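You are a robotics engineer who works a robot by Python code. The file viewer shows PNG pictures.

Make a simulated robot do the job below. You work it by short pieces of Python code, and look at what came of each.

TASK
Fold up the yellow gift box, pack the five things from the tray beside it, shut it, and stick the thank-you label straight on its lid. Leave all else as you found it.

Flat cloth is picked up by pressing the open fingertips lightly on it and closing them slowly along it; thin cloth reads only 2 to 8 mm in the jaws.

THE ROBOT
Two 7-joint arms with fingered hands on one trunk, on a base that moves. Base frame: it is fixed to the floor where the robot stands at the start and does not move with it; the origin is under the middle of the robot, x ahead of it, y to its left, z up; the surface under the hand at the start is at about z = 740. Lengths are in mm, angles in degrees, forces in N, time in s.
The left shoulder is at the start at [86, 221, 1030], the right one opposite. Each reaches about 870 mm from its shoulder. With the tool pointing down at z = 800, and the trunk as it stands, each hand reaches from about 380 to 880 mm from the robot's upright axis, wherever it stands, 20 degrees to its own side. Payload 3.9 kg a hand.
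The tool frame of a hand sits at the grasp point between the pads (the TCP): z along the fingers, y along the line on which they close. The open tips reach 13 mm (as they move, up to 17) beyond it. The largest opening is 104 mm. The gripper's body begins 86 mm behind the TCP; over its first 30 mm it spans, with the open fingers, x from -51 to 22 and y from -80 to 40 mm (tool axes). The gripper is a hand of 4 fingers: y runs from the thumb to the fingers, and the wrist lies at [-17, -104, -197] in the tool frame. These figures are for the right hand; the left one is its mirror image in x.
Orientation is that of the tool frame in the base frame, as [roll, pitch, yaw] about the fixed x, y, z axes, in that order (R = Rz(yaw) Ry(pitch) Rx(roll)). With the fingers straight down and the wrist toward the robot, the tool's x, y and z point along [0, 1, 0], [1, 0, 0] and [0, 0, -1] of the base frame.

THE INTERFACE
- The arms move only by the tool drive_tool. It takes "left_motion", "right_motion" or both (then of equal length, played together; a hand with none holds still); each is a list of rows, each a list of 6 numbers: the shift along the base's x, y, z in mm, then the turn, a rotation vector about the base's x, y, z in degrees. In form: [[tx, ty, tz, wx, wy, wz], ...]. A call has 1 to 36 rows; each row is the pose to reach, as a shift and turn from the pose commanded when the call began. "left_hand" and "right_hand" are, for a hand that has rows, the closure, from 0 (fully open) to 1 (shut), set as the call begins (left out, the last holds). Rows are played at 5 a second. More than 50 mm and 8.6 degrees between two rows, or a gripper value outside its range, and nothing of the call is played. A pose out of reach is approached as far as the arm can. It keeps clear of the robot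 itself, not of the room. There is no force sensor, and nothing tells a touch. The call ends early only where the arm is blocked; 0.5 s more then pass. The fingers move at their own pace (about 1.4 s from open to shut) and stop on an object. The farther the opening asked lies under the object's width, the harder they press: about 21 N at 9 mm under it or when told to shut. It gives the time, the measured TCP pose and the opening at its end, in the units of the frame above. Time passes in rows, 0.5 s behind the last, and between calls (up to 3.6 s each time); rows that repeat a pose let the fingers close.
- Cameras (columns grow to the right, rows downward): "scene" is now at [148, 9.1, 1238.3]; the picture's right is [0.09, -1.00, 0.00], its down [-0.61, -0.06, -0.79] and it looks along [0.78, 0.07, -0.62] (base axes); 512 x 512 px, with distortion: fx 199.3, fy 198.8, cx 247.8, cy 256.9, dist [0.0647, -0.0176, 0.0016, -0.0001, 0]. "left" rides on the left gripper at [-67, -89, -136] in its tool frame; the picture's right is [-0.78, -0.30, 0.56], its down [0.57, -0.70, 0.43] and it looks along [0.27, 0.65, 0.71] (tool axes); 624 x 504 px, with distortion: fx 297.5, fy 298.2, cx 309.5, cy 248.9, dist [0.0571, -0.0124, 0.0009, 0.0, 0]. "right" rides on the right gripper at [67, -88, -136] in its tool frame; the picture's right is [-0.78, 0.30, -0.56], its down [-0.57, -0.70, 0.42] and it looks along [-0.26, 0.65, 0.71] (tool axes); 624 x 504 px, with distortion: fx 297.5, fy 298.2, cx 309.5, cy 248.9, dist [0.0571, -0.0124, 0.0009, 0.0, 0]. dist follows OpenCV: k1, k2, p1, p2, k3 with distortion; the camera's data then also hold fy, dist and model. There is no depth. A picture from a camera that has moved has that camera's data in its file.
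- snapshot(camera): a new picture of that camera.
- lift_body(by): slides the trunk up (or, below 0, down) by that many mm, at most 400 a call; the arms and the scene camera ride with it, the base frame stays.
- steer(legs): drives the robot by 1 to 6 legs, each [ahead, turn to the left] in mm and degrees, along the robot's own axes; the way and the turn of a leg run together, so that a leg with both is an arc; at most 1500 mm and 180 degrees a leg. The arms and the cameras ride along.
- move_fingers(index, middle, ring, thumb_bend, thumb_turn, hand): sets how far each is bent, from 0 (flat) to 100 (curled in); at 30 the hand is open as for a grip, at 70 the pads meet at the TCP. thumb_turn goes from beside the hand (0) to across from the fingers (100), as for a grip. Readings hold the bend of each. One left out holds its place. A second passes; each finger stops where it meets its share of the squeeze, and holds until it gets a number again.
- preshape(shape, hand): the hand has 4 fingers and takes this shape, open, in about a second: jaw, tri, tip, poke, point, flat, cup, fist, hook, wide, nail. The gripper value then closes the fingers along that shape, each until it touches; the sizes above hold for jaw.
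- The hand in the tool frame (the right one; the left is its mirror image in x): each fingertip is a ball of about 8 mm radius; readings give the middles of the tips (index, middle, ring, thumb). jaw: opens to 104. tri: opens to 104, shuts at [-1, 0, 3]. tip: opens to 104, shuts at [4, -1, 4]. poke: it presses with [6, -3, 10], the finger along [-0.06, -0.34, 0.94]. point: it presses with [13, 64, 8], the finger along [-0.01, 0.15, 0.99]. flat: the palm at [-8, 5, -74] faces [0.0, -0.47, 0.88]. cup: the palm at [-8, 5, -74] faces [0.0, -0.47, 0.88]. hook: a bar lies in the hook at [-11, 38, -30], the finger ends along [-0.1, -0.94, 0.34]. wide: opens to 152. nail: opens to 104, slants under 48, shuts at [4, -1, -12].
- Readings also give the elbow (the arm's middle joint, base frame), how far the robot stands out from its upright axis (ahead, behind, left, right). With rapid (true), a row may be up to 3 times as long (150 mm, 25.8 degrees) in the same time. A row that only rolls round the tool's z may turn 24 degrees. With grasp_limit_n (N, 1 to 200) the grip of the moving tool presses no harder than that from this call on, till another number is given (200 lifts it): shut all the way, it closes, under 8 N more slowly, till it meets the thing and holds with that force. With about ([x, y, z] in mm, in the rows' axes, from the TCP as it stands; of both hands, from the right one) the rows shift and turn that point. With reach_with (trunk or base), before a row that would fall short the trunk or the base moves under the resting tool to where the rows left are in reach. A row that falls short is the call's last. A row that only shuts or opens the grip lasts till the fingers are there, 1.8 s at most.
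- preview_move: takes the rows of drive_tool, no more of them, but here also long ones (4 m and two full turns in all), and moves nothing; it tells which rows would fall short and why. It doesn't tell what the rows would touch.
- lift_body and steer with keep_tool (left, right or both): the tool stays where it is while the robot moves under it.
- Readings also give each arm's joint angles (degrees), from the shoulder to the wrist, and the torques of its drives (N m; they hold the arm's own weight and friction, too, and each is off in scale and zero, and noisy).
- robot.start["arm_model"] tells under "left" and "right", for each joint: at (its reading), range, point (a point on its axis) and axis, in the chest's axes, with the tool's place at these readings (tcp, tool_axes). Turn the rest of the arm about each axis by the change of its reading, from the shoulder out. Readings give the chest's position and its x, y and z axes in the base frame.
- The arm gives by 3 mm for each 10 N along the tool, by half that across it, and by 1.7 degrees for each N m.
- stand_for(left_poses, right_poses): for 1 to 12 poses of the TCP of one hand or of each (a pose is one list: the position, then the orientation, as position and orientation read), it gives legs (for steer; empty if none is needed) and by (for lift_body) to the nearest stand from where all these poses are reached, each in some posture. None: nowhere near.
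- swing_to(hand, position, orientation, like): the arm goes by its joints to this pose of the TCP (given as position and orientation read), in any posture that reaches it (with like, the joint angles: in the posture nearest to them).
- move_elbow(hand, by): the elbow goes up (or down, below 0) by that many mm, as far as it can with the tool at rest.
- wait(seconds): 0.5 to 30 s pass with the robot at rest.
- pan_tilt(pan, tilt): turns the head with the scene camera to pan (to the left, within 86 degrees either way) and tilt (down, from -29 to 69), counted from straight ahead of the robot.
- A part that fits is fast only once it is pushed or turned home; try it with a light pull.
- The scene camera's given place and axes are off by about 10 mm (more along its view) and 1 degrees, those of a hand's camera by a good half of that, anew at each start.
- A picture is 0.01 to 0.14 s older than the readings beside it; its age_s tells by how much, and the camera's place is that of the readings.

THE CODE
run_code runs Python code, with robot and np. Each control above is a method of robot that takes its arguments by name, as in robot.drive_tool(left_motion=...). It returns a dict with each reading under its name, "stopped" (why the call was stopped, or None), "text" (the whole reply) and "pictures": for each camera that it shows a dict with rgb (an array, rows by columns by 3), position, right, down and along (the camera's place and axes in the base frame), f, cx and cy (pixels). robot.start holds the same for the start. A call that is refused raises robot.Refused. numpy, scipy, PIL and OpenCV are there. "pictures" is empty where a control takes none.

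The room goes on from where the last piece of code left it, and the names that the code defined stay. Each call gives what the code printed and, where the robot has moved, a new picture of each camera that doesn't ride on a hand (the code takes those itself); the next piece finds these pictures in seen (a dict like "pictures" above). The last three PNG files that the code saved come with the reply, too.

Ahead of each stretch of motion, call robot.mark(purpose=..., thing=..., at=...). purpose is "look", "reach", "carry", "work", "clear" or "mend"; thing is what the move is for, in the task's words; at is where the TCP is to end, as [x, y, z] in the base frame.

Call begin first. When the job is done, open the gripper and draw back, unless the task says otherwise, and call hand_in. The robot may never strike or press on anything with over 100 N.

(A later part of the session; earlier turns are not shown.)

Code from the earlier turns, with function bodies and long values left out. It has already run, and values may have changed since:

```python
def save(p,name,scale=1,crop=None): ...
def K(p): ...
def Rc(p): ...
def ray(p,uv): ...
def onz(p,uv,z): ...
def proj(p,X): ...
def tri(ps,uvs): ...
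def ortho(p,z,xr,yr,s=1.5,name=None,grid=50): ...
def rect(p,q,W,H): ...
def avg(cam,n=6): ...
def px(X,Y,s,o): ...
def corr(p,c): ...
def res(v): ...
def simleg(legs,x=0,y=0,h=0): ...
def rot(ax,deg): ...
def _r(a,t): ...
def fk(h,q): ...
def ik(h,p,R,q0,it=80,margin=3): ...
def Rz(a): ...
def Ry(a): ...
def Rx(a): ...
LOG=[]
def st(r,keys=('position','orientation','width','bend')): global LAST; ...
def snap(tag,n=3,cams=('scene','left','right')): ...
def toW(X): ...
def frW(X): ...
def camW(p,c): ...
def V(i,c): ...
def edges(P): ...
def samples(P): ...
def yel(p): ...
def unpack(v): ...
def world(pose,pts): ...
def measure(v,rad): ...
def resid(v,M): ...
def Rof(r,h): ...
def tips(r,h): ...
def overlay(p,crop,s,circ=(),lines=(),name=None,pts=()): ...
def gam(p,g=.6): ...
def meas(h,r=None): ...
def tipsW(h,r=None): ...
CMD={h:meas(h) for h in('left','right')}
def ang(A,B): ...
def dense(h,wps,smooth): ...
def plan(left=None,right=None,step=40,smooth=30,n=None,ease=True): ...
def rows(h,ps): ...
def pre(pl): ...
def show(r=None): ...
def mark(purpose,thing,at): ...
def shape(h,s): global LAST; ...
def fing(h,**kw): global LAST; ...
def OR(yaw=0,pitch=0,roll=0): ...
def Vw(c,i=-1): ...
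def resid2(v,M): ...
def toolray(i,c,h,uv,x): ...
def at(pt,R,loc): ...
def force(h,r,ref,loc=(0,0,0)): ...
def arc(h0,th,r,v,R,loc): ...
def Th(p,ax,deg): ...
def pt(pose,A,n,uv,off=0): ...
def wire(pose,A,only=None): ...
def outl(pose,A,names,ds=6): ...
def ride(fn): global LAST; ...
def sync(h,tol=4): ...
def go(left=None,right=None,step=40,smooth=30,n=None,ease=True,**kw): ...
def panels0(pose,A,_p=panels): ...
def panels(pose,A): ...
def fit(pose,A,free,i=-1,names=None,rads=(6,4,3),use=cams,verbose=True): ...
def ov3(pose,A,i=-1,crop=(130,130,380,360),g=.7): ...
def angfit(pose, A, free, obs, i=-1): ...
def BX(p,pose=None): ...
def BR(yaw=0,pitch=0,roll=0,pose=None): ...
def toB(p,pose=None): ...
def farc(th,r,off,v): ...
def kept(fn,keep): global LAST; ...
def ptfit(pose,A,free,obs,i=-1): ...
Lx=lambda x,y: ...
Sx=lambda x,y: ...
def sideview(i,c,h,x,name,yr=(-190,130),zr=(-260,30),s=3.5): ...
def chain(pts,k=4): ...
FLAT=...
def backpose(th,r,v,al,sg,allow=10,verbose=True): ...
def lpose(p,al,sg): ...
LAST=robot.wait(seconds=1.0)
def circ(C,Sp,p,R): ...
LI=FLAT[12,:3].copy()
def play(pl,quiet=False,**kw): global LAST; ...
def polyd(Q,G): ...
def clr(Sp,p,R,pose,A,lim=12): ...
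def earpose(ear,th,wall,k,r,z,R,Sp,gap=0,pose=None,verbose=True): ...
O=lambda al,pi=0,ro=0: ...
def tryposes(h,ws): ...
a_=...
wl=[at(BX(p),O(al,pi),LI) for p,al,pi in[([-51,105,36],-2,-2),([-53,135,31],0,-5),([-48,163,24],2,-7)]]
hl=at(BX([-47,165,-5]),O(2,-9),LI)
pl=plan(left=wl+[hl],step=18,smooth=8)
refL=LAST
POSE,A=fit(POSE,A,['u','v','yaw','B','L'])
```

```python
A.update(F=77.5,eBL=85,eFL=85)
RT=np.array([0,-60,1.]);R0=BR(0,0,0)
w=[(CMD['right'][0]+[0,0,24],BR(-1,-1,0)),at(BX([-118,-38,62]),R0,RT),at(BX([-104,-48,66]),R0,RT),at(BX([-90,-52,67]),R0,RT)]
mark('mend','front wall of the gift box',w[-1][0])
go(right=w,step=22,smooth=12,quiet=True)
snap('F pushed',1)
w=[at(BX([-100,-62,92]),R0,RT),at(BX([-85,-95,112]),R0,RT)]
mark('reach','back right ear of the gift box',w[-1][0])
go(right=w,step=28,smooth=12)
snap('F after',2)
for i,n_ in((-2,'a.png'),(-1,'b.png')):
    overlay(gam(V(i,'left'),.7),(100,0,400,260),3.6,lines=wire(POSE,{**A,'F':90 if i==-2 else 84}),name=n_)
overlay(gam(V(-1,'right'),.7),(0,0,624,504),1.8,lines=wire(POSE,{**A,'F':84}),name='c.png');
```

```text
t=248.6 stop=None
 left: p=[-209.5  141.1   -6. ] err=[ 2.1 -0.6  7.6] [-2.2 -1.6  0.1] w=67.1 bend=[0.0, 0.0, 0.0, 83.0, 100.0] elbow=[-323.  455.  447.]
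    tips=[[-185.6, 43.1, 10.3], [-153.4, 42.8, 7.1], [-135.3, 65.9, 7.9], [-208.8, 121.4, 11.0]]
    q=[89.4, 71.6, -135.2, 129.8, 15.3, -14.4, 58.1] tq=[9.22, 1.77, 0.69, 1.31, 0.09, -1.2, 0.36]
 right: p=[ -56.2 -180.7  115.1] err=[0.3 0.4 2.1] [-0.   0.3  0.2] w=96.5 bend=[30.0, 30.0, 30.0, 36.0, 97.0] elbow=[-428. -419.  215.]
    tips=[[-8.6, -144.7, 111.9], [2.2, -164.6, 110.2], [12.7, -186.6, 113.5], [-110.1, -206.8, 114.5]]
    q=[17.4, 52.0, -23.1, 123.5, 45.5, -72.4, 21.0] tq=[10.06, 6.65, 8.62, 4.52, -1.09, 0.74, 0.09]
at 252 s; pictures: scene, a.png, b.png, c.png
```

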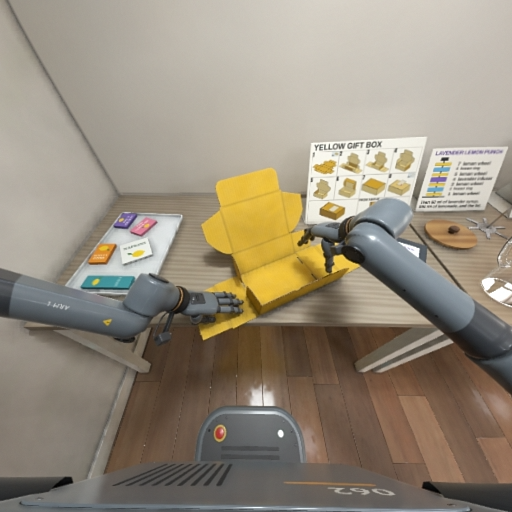

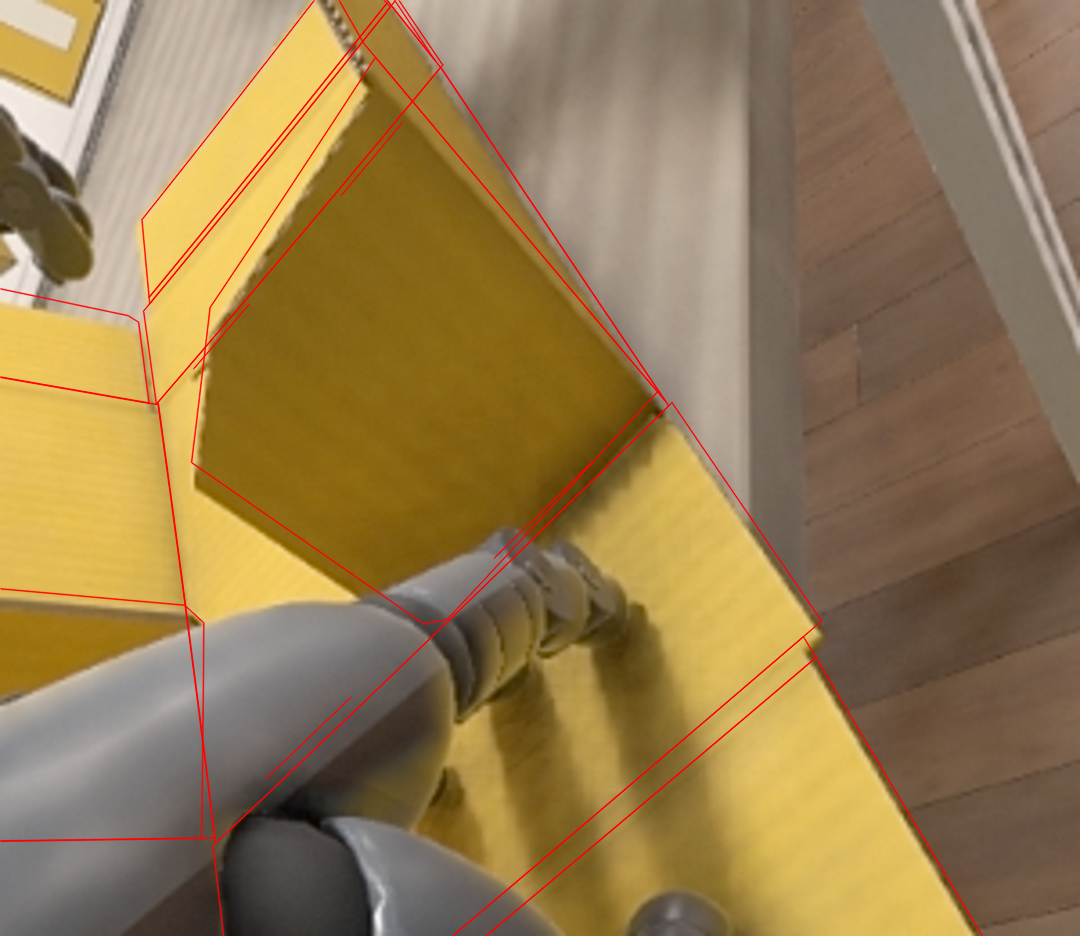

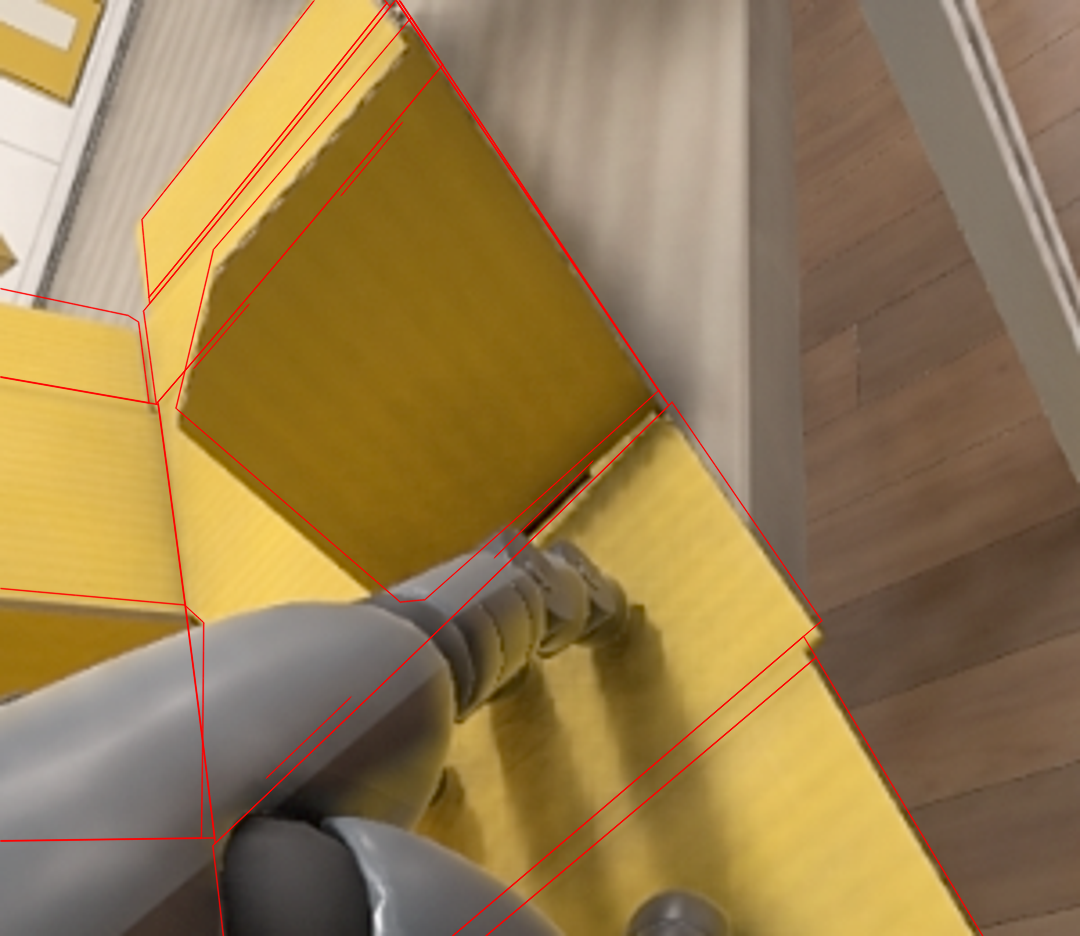

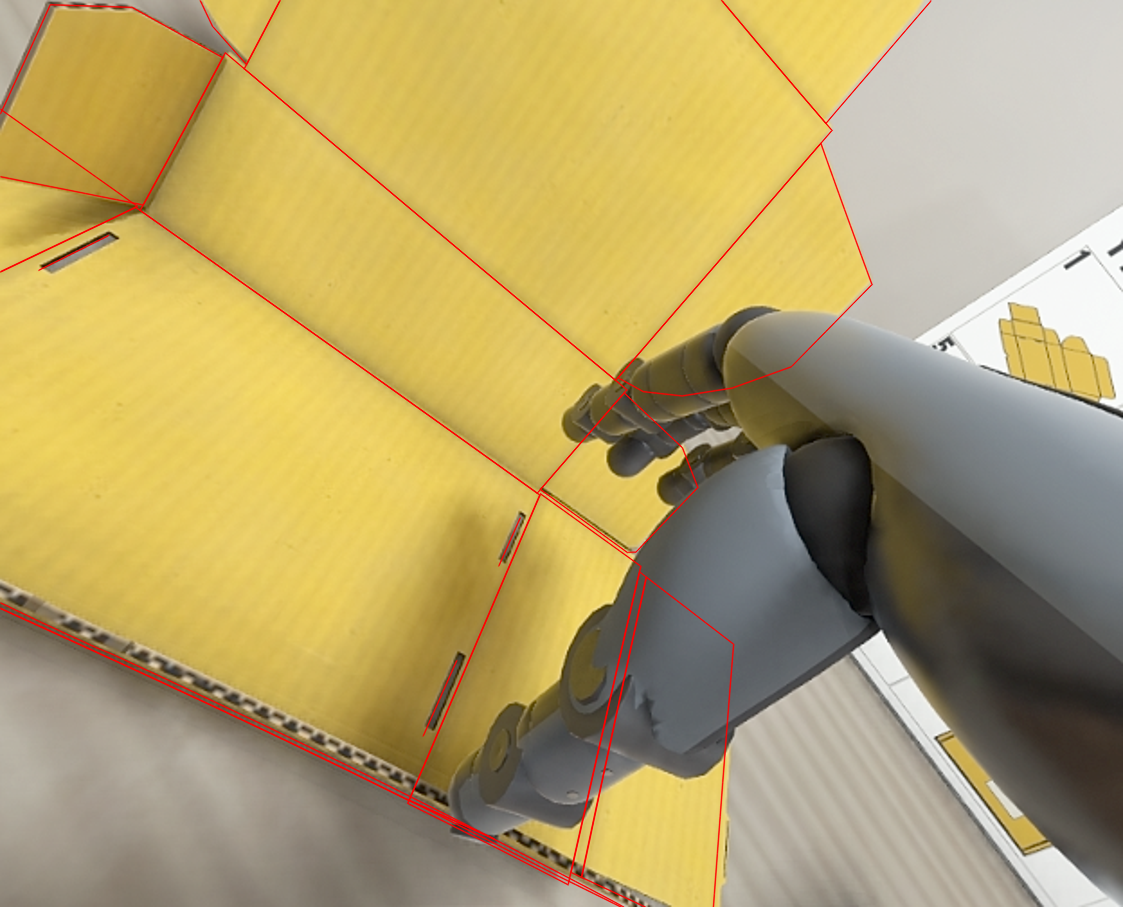

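```python
A.update(F=84.5)
def chain(pts,rad,n=4):
    pts=np.array(pts,float);o=[]
    for i in range(len(pts)-1):
        for t_ in np.arange(n)/n:o.append(np.r_[pts[i]*(1-t_)+pts[i+1]*t_,rad[i]*(1-t_)+rad[i+1]*t_])
    return o+[np.r_[pts[-1],rad[-1]]]
def HAND(c,h='right',wide=False):
    # c: closure of the jaw (negative: wider). indices: index tip 12, middle 25, ring 38, thumb 51
    o=[]
    F0=[[(11,29,-78),(12,59,-44),(12,64,-19),(12,59,3)],[(-11,31,-80),(-11,61,-45),(-11,66,-19),(-11,60,4)],[(-33,29,-79),(-35,59,-46),(-35,64,-21),(-35,60,0)],[(8,-27,-97),(3,-54,-55),(1,-60,-22),(0,-60,1)]]
    F1=[[(11,29,-78),(9,36,-33),(8,24,-11),(7,8,4)],[(-11,31,-80),(-11,38,-34),(-11,25,-11),(-11,8,4)],[(-33,29,-79),(-32,35,-35),(-31,23,-13),(-30,8,0)],[(8,-27,-97),(3,-38,-48),(1,-24,-16),(0,-9,3)]]
    for k,(a,b) in enumerate(zip(F0,F1)):
        Pp=np.array(a)*(1-c)+np.array(b)*c;Pp=Pp.astype(float);Pp[3,2]+=16*c*(1-c) if c>=0 else 32*c;Pp[2,2]+=10*c*(1-c) if c>=0 else 20*c
        o+=chain(Pp,[11,10,9,8] if k<3 else [16,14,10,8])
    rest=FLAT[44:].copy();rest[:,0]*=-1
    Sp=np.r_[np.array(o),rest]
    if h=='left':Sp[:,0]*=-1
    return Sp
J35=HAND(.35);RI=J35[12,:3];print(RI)
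POSE,A=fit(POSE,A,['u','v','yaw','B','L'])
sw=[([98,-200,92],0,0,56),([134,-204,56],0,0,56),([134,-184,48],0,0,56),([112,-182,50],0,12,58),([88,-177,54],2,32,61),([62,-163,58],5,54,62),([42,-143,58],8,76,62),([35,-121,56],12,96,61),([42,-100,51],16,118,59),([57,-82,45],20,140,57)]
ws=[]
for p,yw,th,b in sw:
    ps=at(BX(p),BR(yw,0,0),RI);ws.append(ps);print(p,th,clr(J35,*ps,POSE,{**A,'eBR':th,'B':b}))
print(pre(plan(right=ws,step=30,smooth=8))[:300])
def grasp_ear(ear,th,b,r,h,lean,pose=None,yawoff=0):
    pose=pose or POSE;a={**A,ear:th,'B':b};c=pt(pose,a,ear,(79.5+h,-(118+r)),-.85)
    return (c,Rz(pose[2])@Ry(-lean)@OR(180-th+yawoff,0,0)),a
for th,b,ln,c_ in[(98,58,0,.45),(98,58,0,1),(104,75,7,1),(112,91,14,1)]:
    ps,a=grasp_ear('eBR',th,b,60,16,ln);print(toB(ps[0]).round(),clr(HAND(c_),*ps,POSE,a),tryposes('right',[ps])[:150])
```

```text
[10.25 41.15  6.99]
{'u': -73.8, 'v': -83.7, 'yaw': 25.5, 'B': 54.2, 'L': 5.0} {'scene': 346, 'left': 214, 'right': 79} med 0.36
[98, -200, 92] 0 {}
[134, -204, 56] 0 {}
[134, -184, 48] 0 {'eBR': (11, 9.6), 'wR': (3, 6.5)}
[112, -182, 50] 12 {'eBR': (10, 3.2)}
[88, -177, 54] 32 {'eBR': (8, 3.2)}
[62, -163, 58] 54 {'eBR': (7, -2.8)}
[42, -143, 58] 76 {'eBR': (6, -4.6)}
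[35, -121, 56] 96 {'eBR': (6, -2.9)}
[42, -100, 51] 118 {'eBR': (8, -0.3)}
[57, -82, 45] 140 {'eBR': (12, -0.3)}
every row is in reach
right fingertips at the last pose, as now bent (base frame): [[534.0, 139.0, 792.0], [553.0, 126.0, 791.0], [572.0, 111.0, 794.0], [472.0, 36.0, 794.0]]
[  37. -110.   47.] {} every row is in reach
right fingertips at the last pose, as now bent (base frame): [[488.0, 137.0, 787.0], [509.0, 148.0, 786.0], [530.0, 158.0, 789.0
[  37. -110.   47.] {'eBR': (38, -1.5)} every row is in reach
right fingertips at the last pose, as now bent (base frame): [[488.0, 137.0, 787.0], [509.0, 148.0, 786.0], [530.0, 158.0, 789.0
[  27. -104.   32.] {'eBR': (38, -1.4)} every row is in reach
right fingertips at the last pose, as now bent (base frame): [[482.0, 140.0, 773.0], [503.0, 149.0, 774.0], [525.0, 156.0, 780.0
[ 23. -96.  17.] {'base': (12, 2.3), 'oR': (51, 10.7), 'eBR': (38, -1.1), 'table': (12, 3.9)} every row is in reach
right fingertips at the last pose, as now bent (base frame): [[482.0, 149.0, 759.0], [504.0, 154.0, 764.0], [526.0, 158.0, 772.0
at 256 s; pictures: scene
```

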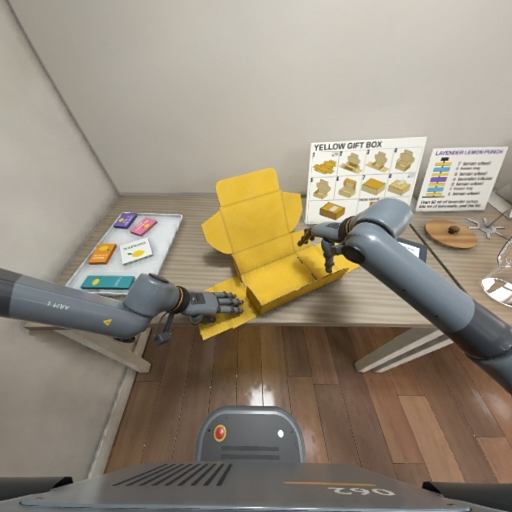

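```python
A.update(B=56,L=1.5)
app=[at(BX(p),BR(0,0,ro),RI) for p,ro in[([92,-196,98],2),([132,-206,60],5),([130,-186,50],8)]]
sw=[]
for th,b,r,z,yw,ro in[(12,58,62,46,0,10),(32,61,60,50,2,13),(54,62,58,54,5,15),(76,62,56,55,8,15),(96,61,56,54,12,14),(118,59,56,51,16,10),(141,56,56,47,20,6)]:
    ps=earpose('eBR',th,b,12,r,z,BR(yw,0,ro),J35,verbose=False);a={**A,'eBR':th,'B':b};c_=clr(J35,*ps,POSE,a)
    pen=c_['eBR'][1]
    ps=earpose('eBR',th,b,12,r,z,BR(yw,0,ro),J35,gap=-pen);sw.append(ps)
mark('reach','back right ear of the gift box',app[-1][0])
assert pre(plan(right=app+sw,step=30,smooth=8)).startswith('every')
go(right=app,step=34,smooth=15,right_hand=.35,quiet=True)
print(toB(tipsW('right')).round())
mark('work','back right ear of the gift box',sw[-1][0])
go(right=sw,step=26,smooth=8)
snap('eBR over',2)
POSE2,A2=fit(POSE,{**A,'eBR':140},['u','v','yaw','B'])
ov3(POSE2,A2,crop=(130,130,380,360));print(toB(tipsW('right')).round())
```

```text
eBR 12 h 52 [ 106. -181.   46.] {'eBR': (9, 0.1)}
eBR 32 h 43 [  81. -175.   50.] {'eBR': (7, 0.1)}
eBR 54 h 37 [  61. -160.   54.] {'eBR': (12, 0.0)}
eBR 76 h 33 [  49. -141.   55.] {'eBR': (12, -0.0)}
eBR 96 h 28 [  44. -122.   54.] {'eBR': (12, -0.0)}
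eBR 118 h 25 [  46. -100.   51.] {'eBR': (12, -0.0)}
eBR 141 h 26 [ 59. -81.  47.] {'eBR': (12, -0.0)}
[[ 131. -188.   55.]
 [ 133. -209.   51.]
 [ 132. -231.   51.]
 [  47. -198.   53.]]
t=261.6 stop=None
 left: p=[-209.3  140.9   -6.2] err=[ 2.3 -0.8  7.4] [-2.1 -1.5  0.3] w=67.1 bend=[0.0, 0.0, 0.0, 83.0, 100.0] elbow=[-320.  455.  446.]
    tips=[[-185.1, 42.9, 9.8], [-152.9, 42.8, 6.5], [-133.7, 64.9, 7.1], [-208.6, 121.1, 10.8]]
    q=[89.4, 71.5, -135.2, 129.8, 15.3, -14.4, 58.2] tq=[9.17, 1.3, 0.34, 1.26, 0.1, -1.31, 0.34]
 right: p=[  -6.2 -166.4   55.2] err=[1.1 1.9 2.3] [-0.3 -0.  -0.1] w=67.9 bend=[44.0, 44.0, 44.0, 44.0, 99.0] elbow=[-381. -390.  209.]
    tips=[[14.7, -128.8, 52.2], [31.5, -143.4, 50.1], [46.8, -159.1, 50.4], [-36.1, -196.2, 51.8]]
    q=[27.0, 44.8, -26.5, 100.2, 65.3, -66.6, -10.7] tq=[13.23, 5.95, 8.48, 4.66, -0.37, 0.72, -0.02]
{'u': -73.0, 'v': -85.4, 'yaw': 25.5, 'B': 61.2} {'scene': 370, 'left': 203, 'right': 19} med 0.31
[[  60.  -79.   52.]
 [  69.  -99.   50.]
 [  76. -120.   50.]
 [ -14. -118.   52.]]
at 262 s; pictures: scene, a.png, b.png, c.png
```

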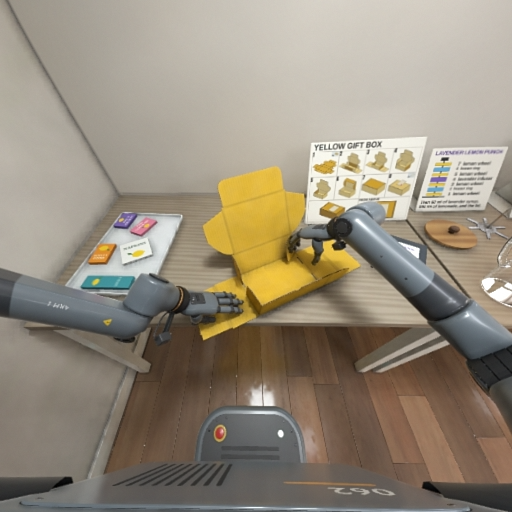

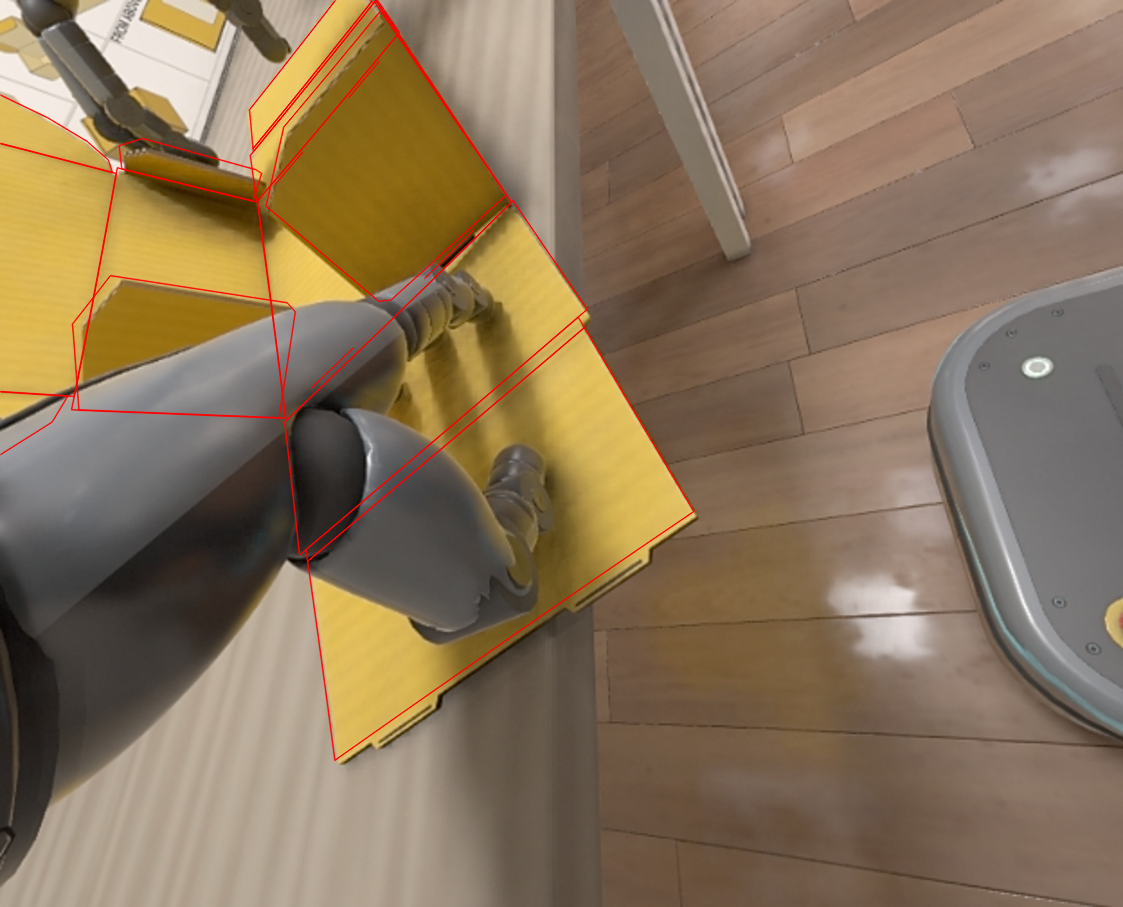

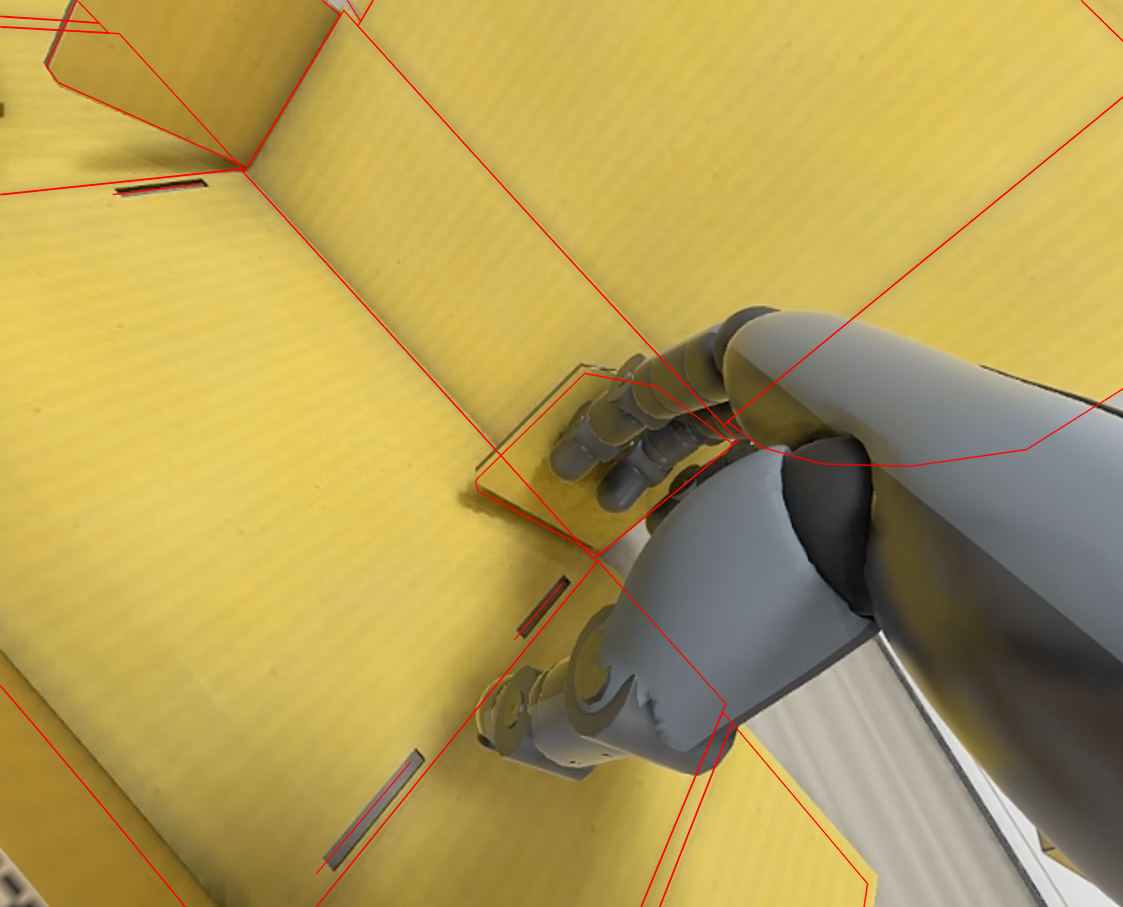

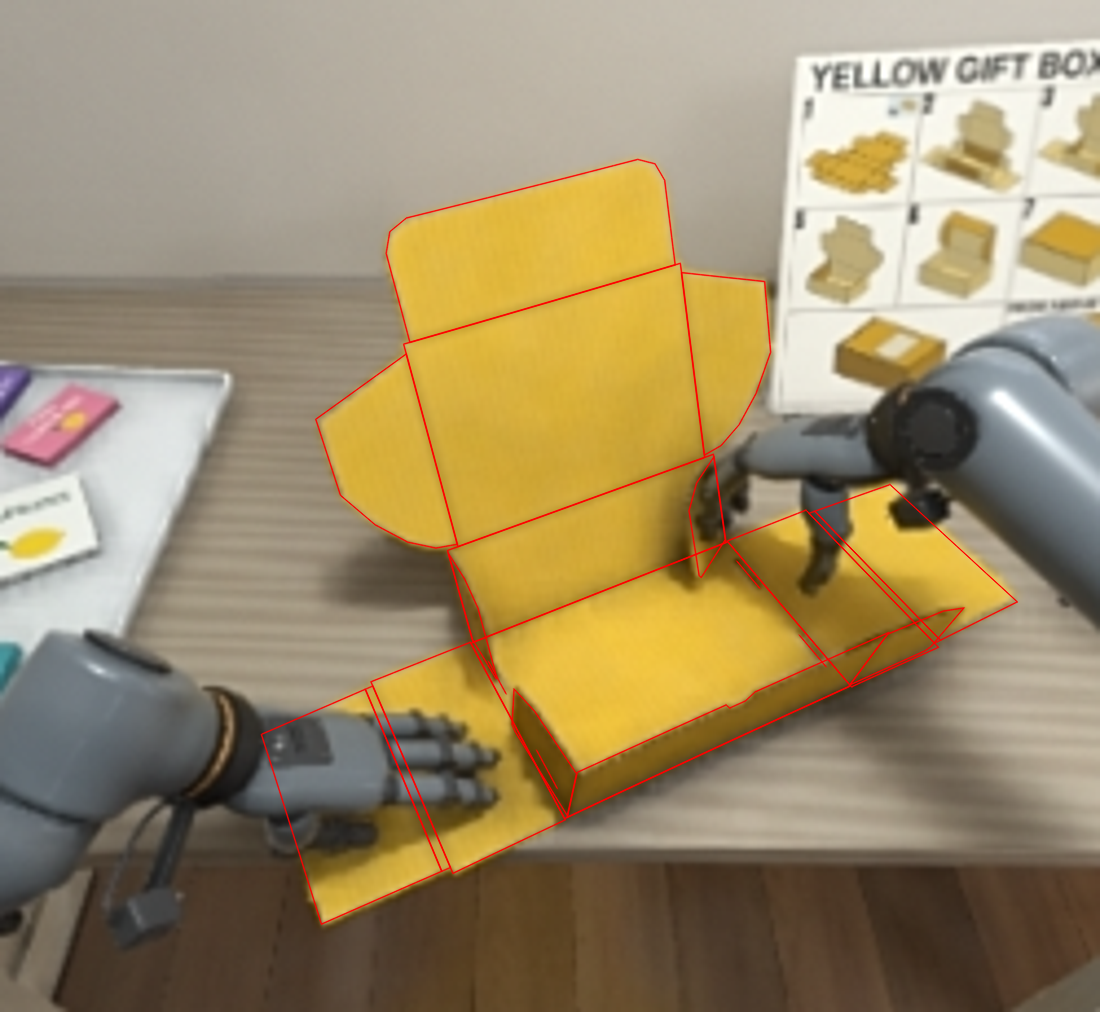

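```python
POSE=[-74,-84.8,25.5,0,0,0];A.update(B=61,eBR=88)
w=[at(BX([47,-103,52]),BR(20,0,6),RI),at(BX([36,-137,62]),BR(26,0,8),RI),at(BX([24,-130,106]),BR(46,0,4),RI),(BX([28,-112,114]),BR(74,0,0)),(BX([33,-111,90]),BR(80,0,0))]
g0,a=grasp_ear('eBR',98,61,60,15,0);w.append(g0)
pl=plan(right=w,step=32,smooth=14)
for ps in pl['right']:print(toB(ps[0]).round(),clr(J35,*ps,POSE,A))
assert pre(pl).startswith('every')
mark('reach','back right ear of the gift box',g0[0])
play(pl)
snap('astride eBR',2)
POSE2,A2=fit(POSE,A,['B'])
ov3(POSE2,A2,crop=(130,130,380,360));print(toB(tipsW('right')).round())
```

```text
[  18. -116.   55.] {'eBR': (18, -1.3)}
[  10. -136.   60.] {'eBR': (21, -2.0)}
[   5. -162.   67.] {'eBR': (8, 1.1)}
[   4. -166.   78.] {'eBR': (8, 1.5)}
[   4. -166.   89.] {'eBR': (9, 4.4)}
[   3. -167.  101.] {'eBR': (11, 10.5)}
[   3. -166.  111.] {}
[   8. -157.  113.] {'eBR': (25, 6.9)}
[  12. -147.  113.] {'eBR': (25, 4.4)}
[  17. -137.  113.] {'eBR': (38, 9.3)}
[  21. -127.  114.] {}
[  26. -116.  114.] {}
[  30. -112.  102.] {}
[  33. -111.   78.] {}
[  34. -111.   57.] {}
[  35. -110.   44.] {}
t=265.4 stop=None
 left: p=[-209.3  140.9   -6.2] err=[ 2.3 -0.8  7.4] [-2.1 -1.5  0.3] w=67.0 bend=[0.0, 0.0, 0.0, 83.0, 100.0] elbow=[-320.  455.  446.]
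    tips=[[-185.1, 42.9, 9.8], [-152.9, 42.8, 6.5], [-133.7, 64.9, 7.1], [-208.6, 121.1, 10.8]]
    q=[89.4, 71.5, -135.2, 129.8, 15.4, -14.4, 58.2] tq=[9.41, 1.32, 0.37, 1.2, 0.11, -1.29, 0.34]
 right: p=[   4.5 -168.5   46.3] err=[-0.4  1.1  2.7] [-0.  -0.2 -0.3] w=68.5 bend=[44.0, 44.0, 44.0, 44.0, 99.0] elbow=[-290. -329.  251.]
    tips=[[-18.4, -131.5, 42.2], [2.4, -124.3, 42.4], [23.4, -118.3, 45.0], [17.0, -208.8, 42.8]]
    q=[47.6, 36.0, -31.3, 68.0, 88.9, -92.6, -81.0] tq=[16.39, 5.99, 6.9, 4.8, 0.02, 0.1, 0.13]
{'B': 60.9} {'scene': 360, 'left': 188, 'right': 47} med 0.39
[[  30.  -66.   42.]
 [  52.  -69.   42.]
 [  73.  -72.   45.]
 [  29. -151.   43.]]
at 265 s; pictures: scene, a.png, b.png, c.png
```

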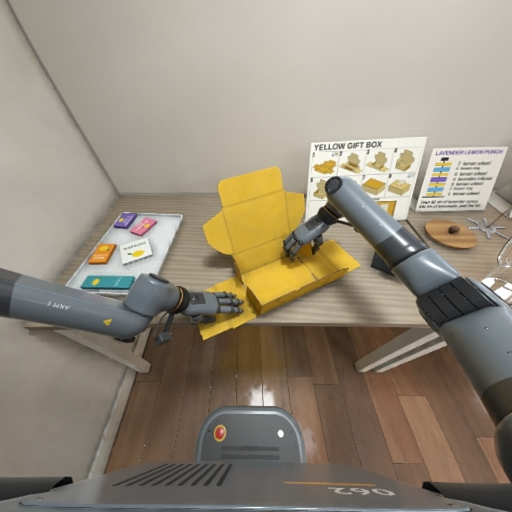

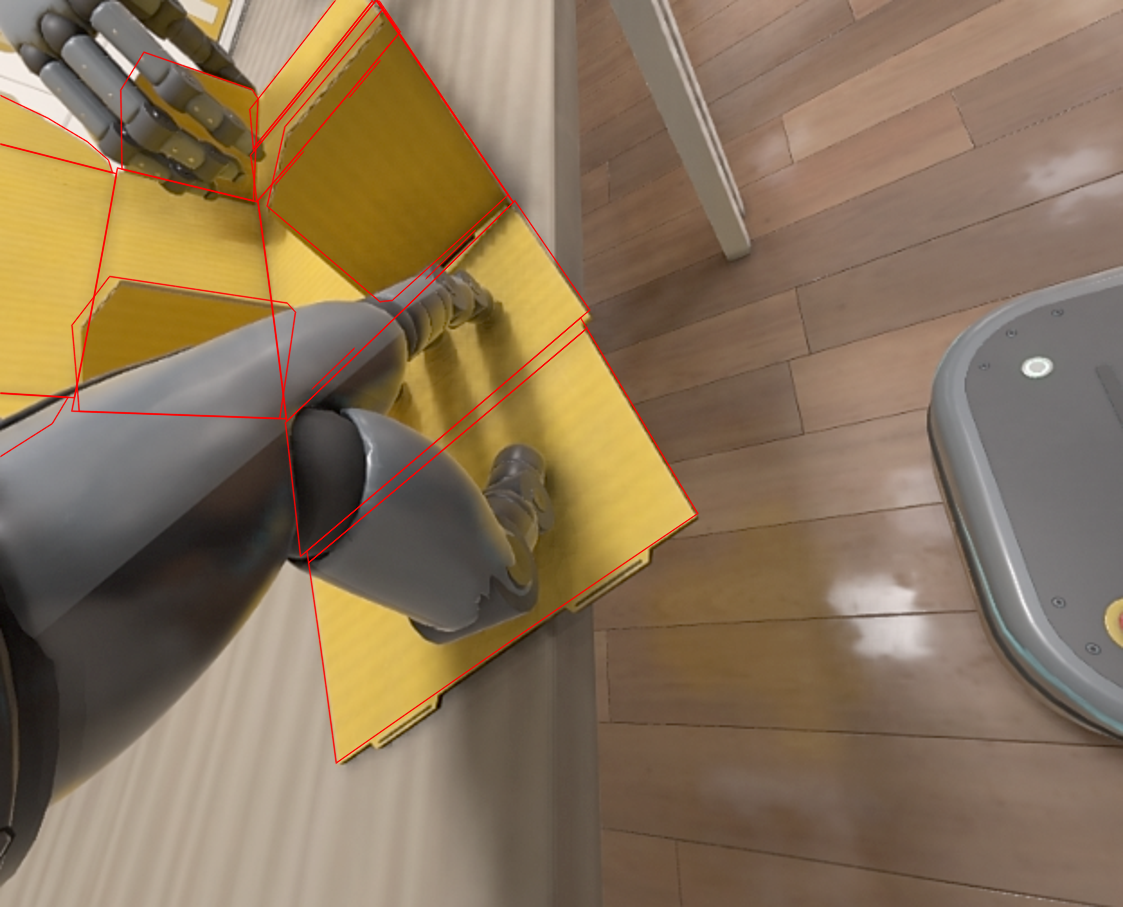

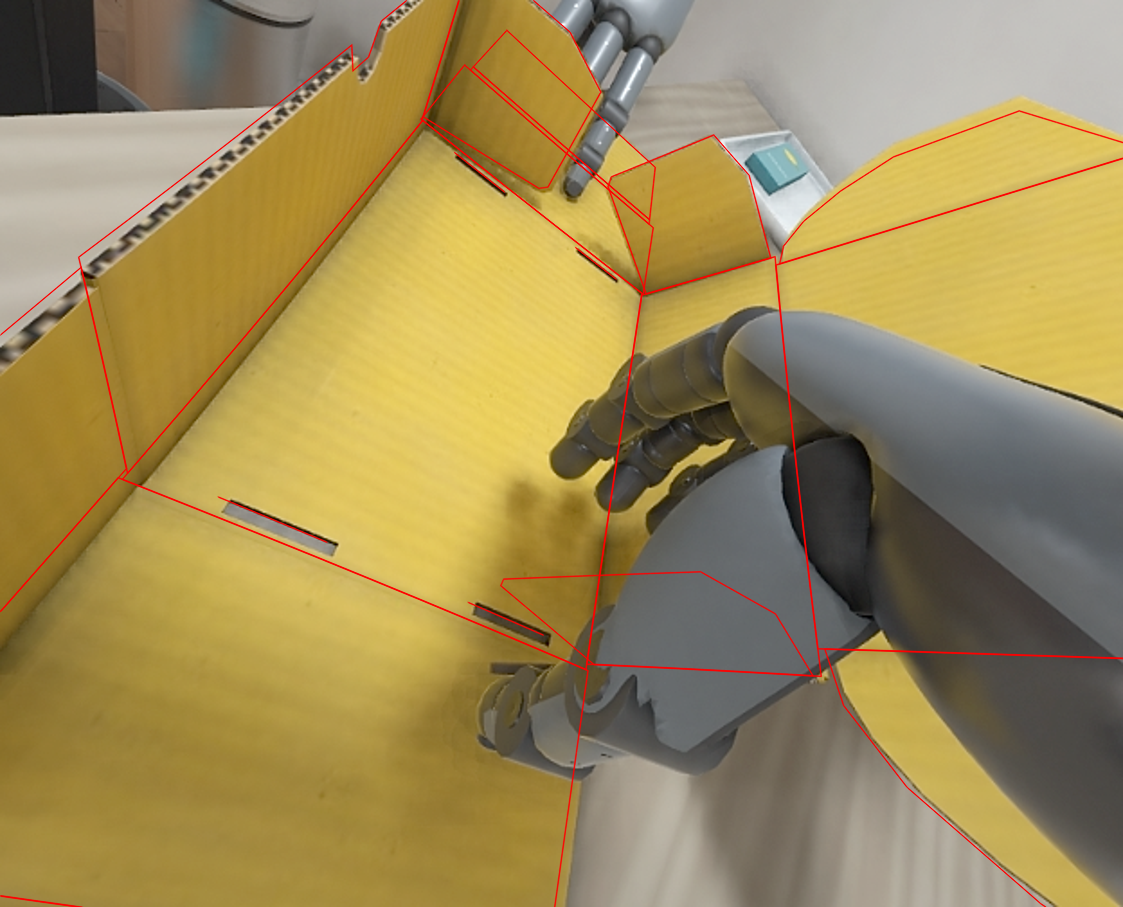

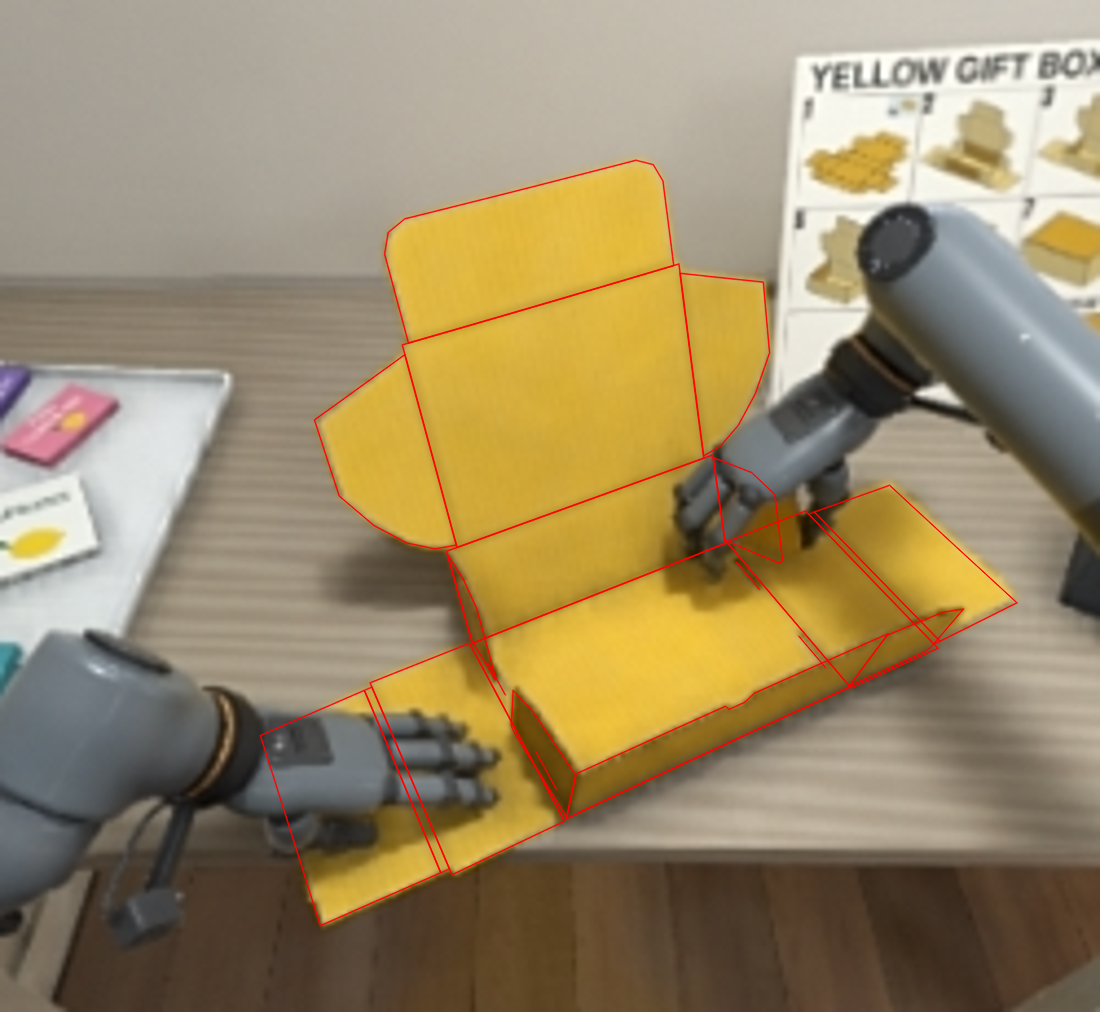

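```python
POSE=[-73.2,-84.8,25.5,0,0,0]
gs=[grasp_ear('eBR',th,b,60,15,ln) for th,b,ln in[(104,70,4),(111,81,9),(118,91,13)]]
for ps,a in gs:print(toB(ps[0]).round(),clr(HAND(1),*ps,POSE,a))
gs=[g[0] for g in gs];hold=(gs[-1][0]+[0,0,-9],gs[-1][1])
mark('work','back wall of the gift box, by its right ear',hold[0]);refR=LAST
play({'right':[CMD['right']]},right_hand=1.0,quiet=True);print(LAST['right_width'],LAST['right_bend'])
go(right=gs+[hold],step=14,smooth=6)
snap('ear hold',2)
POSE2,A2=fit(POSE,{**A,'B':89,'L':0,'eBR':118},['u','v','yaw','B','L'])
ov3(POSE2,A2,crop=(130,130,380,360));print(toB(tipsW('right')).round(),force('right',LAST,refR))
```

```text
[  30. -104.   36.] {'eBR': (38, -1.5)}
[ 26. -97.  25.] {'base': (12, 11.1), 'eBR': (38, -1.4)}
[ 26. -91.  16.] {'base': (12, 1.6), 'B': (30, 6.9), 'L': (28, 12.0), 'eBR': (38, -1.2), 'table': (12, 3.2)}
0.2 [71.0, 71.0, 71.0, 68.0, 100.0]
t=271.5 stop=None
 left: p=[-209.7  140.8   -6.1] err=[ 2.  -0.9  7.5] [-2.  -1.6  0.4] w=66.9 bend=[0.0, 0.0, 0.0, 83.0, 100.0] elbow=[-318.  452.  447.]
    tips=[[-185.2, 42.9, 9.9], [-153.0, 42.8, 6.6], [-133.1, 64.9, 7.8], [-208.9, 121.0, 10.9]]
    q=[89.5, 71.2, -135.2, 129.7, 15.6, -14.6, 58.3] tq=[8.34, 1.47, 0.17, 2.12, 0.08, -0.88, 0.34]
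 right: p=[ -11.2 -155.2   15.9] err=[-0.3  0.2  9.3] [-0.1 -0.8 -0.1] w=0.2 bend=[70.0, 71.0, 70.0, 68.0, 100.0] elbow=[-375. -375.  201.]
    tips=[[-16.6, -151.5, 10.7], [0.4, -150.3, 15.7], [18.2, -150.8, 22.0], [-9.9, -164.8, 12.9]]
    q=[26.9, 41.5, -25.5, 92.3, 81.8, -68.1, -67.5] tq=[9.18, 5.84, 4.38, 1.0, -1.23, 0.61, -0.05]
{'u': -72.8, 'v': -85.4, 'yaw': 25.6, 'B': 91.9, 'L': 0.5} {'scene': 316, 'left': 187, 'right': 28} med 0.27
[[ 22. -85.  11.]
 [ 38. -91.  16.]
 [ 54. -99.  22.]
 [ 23. -99.  13.]] [-7.8 -1.2 14.7]
at 272 s; pictures: scene, a.png, b.png, c.png
```

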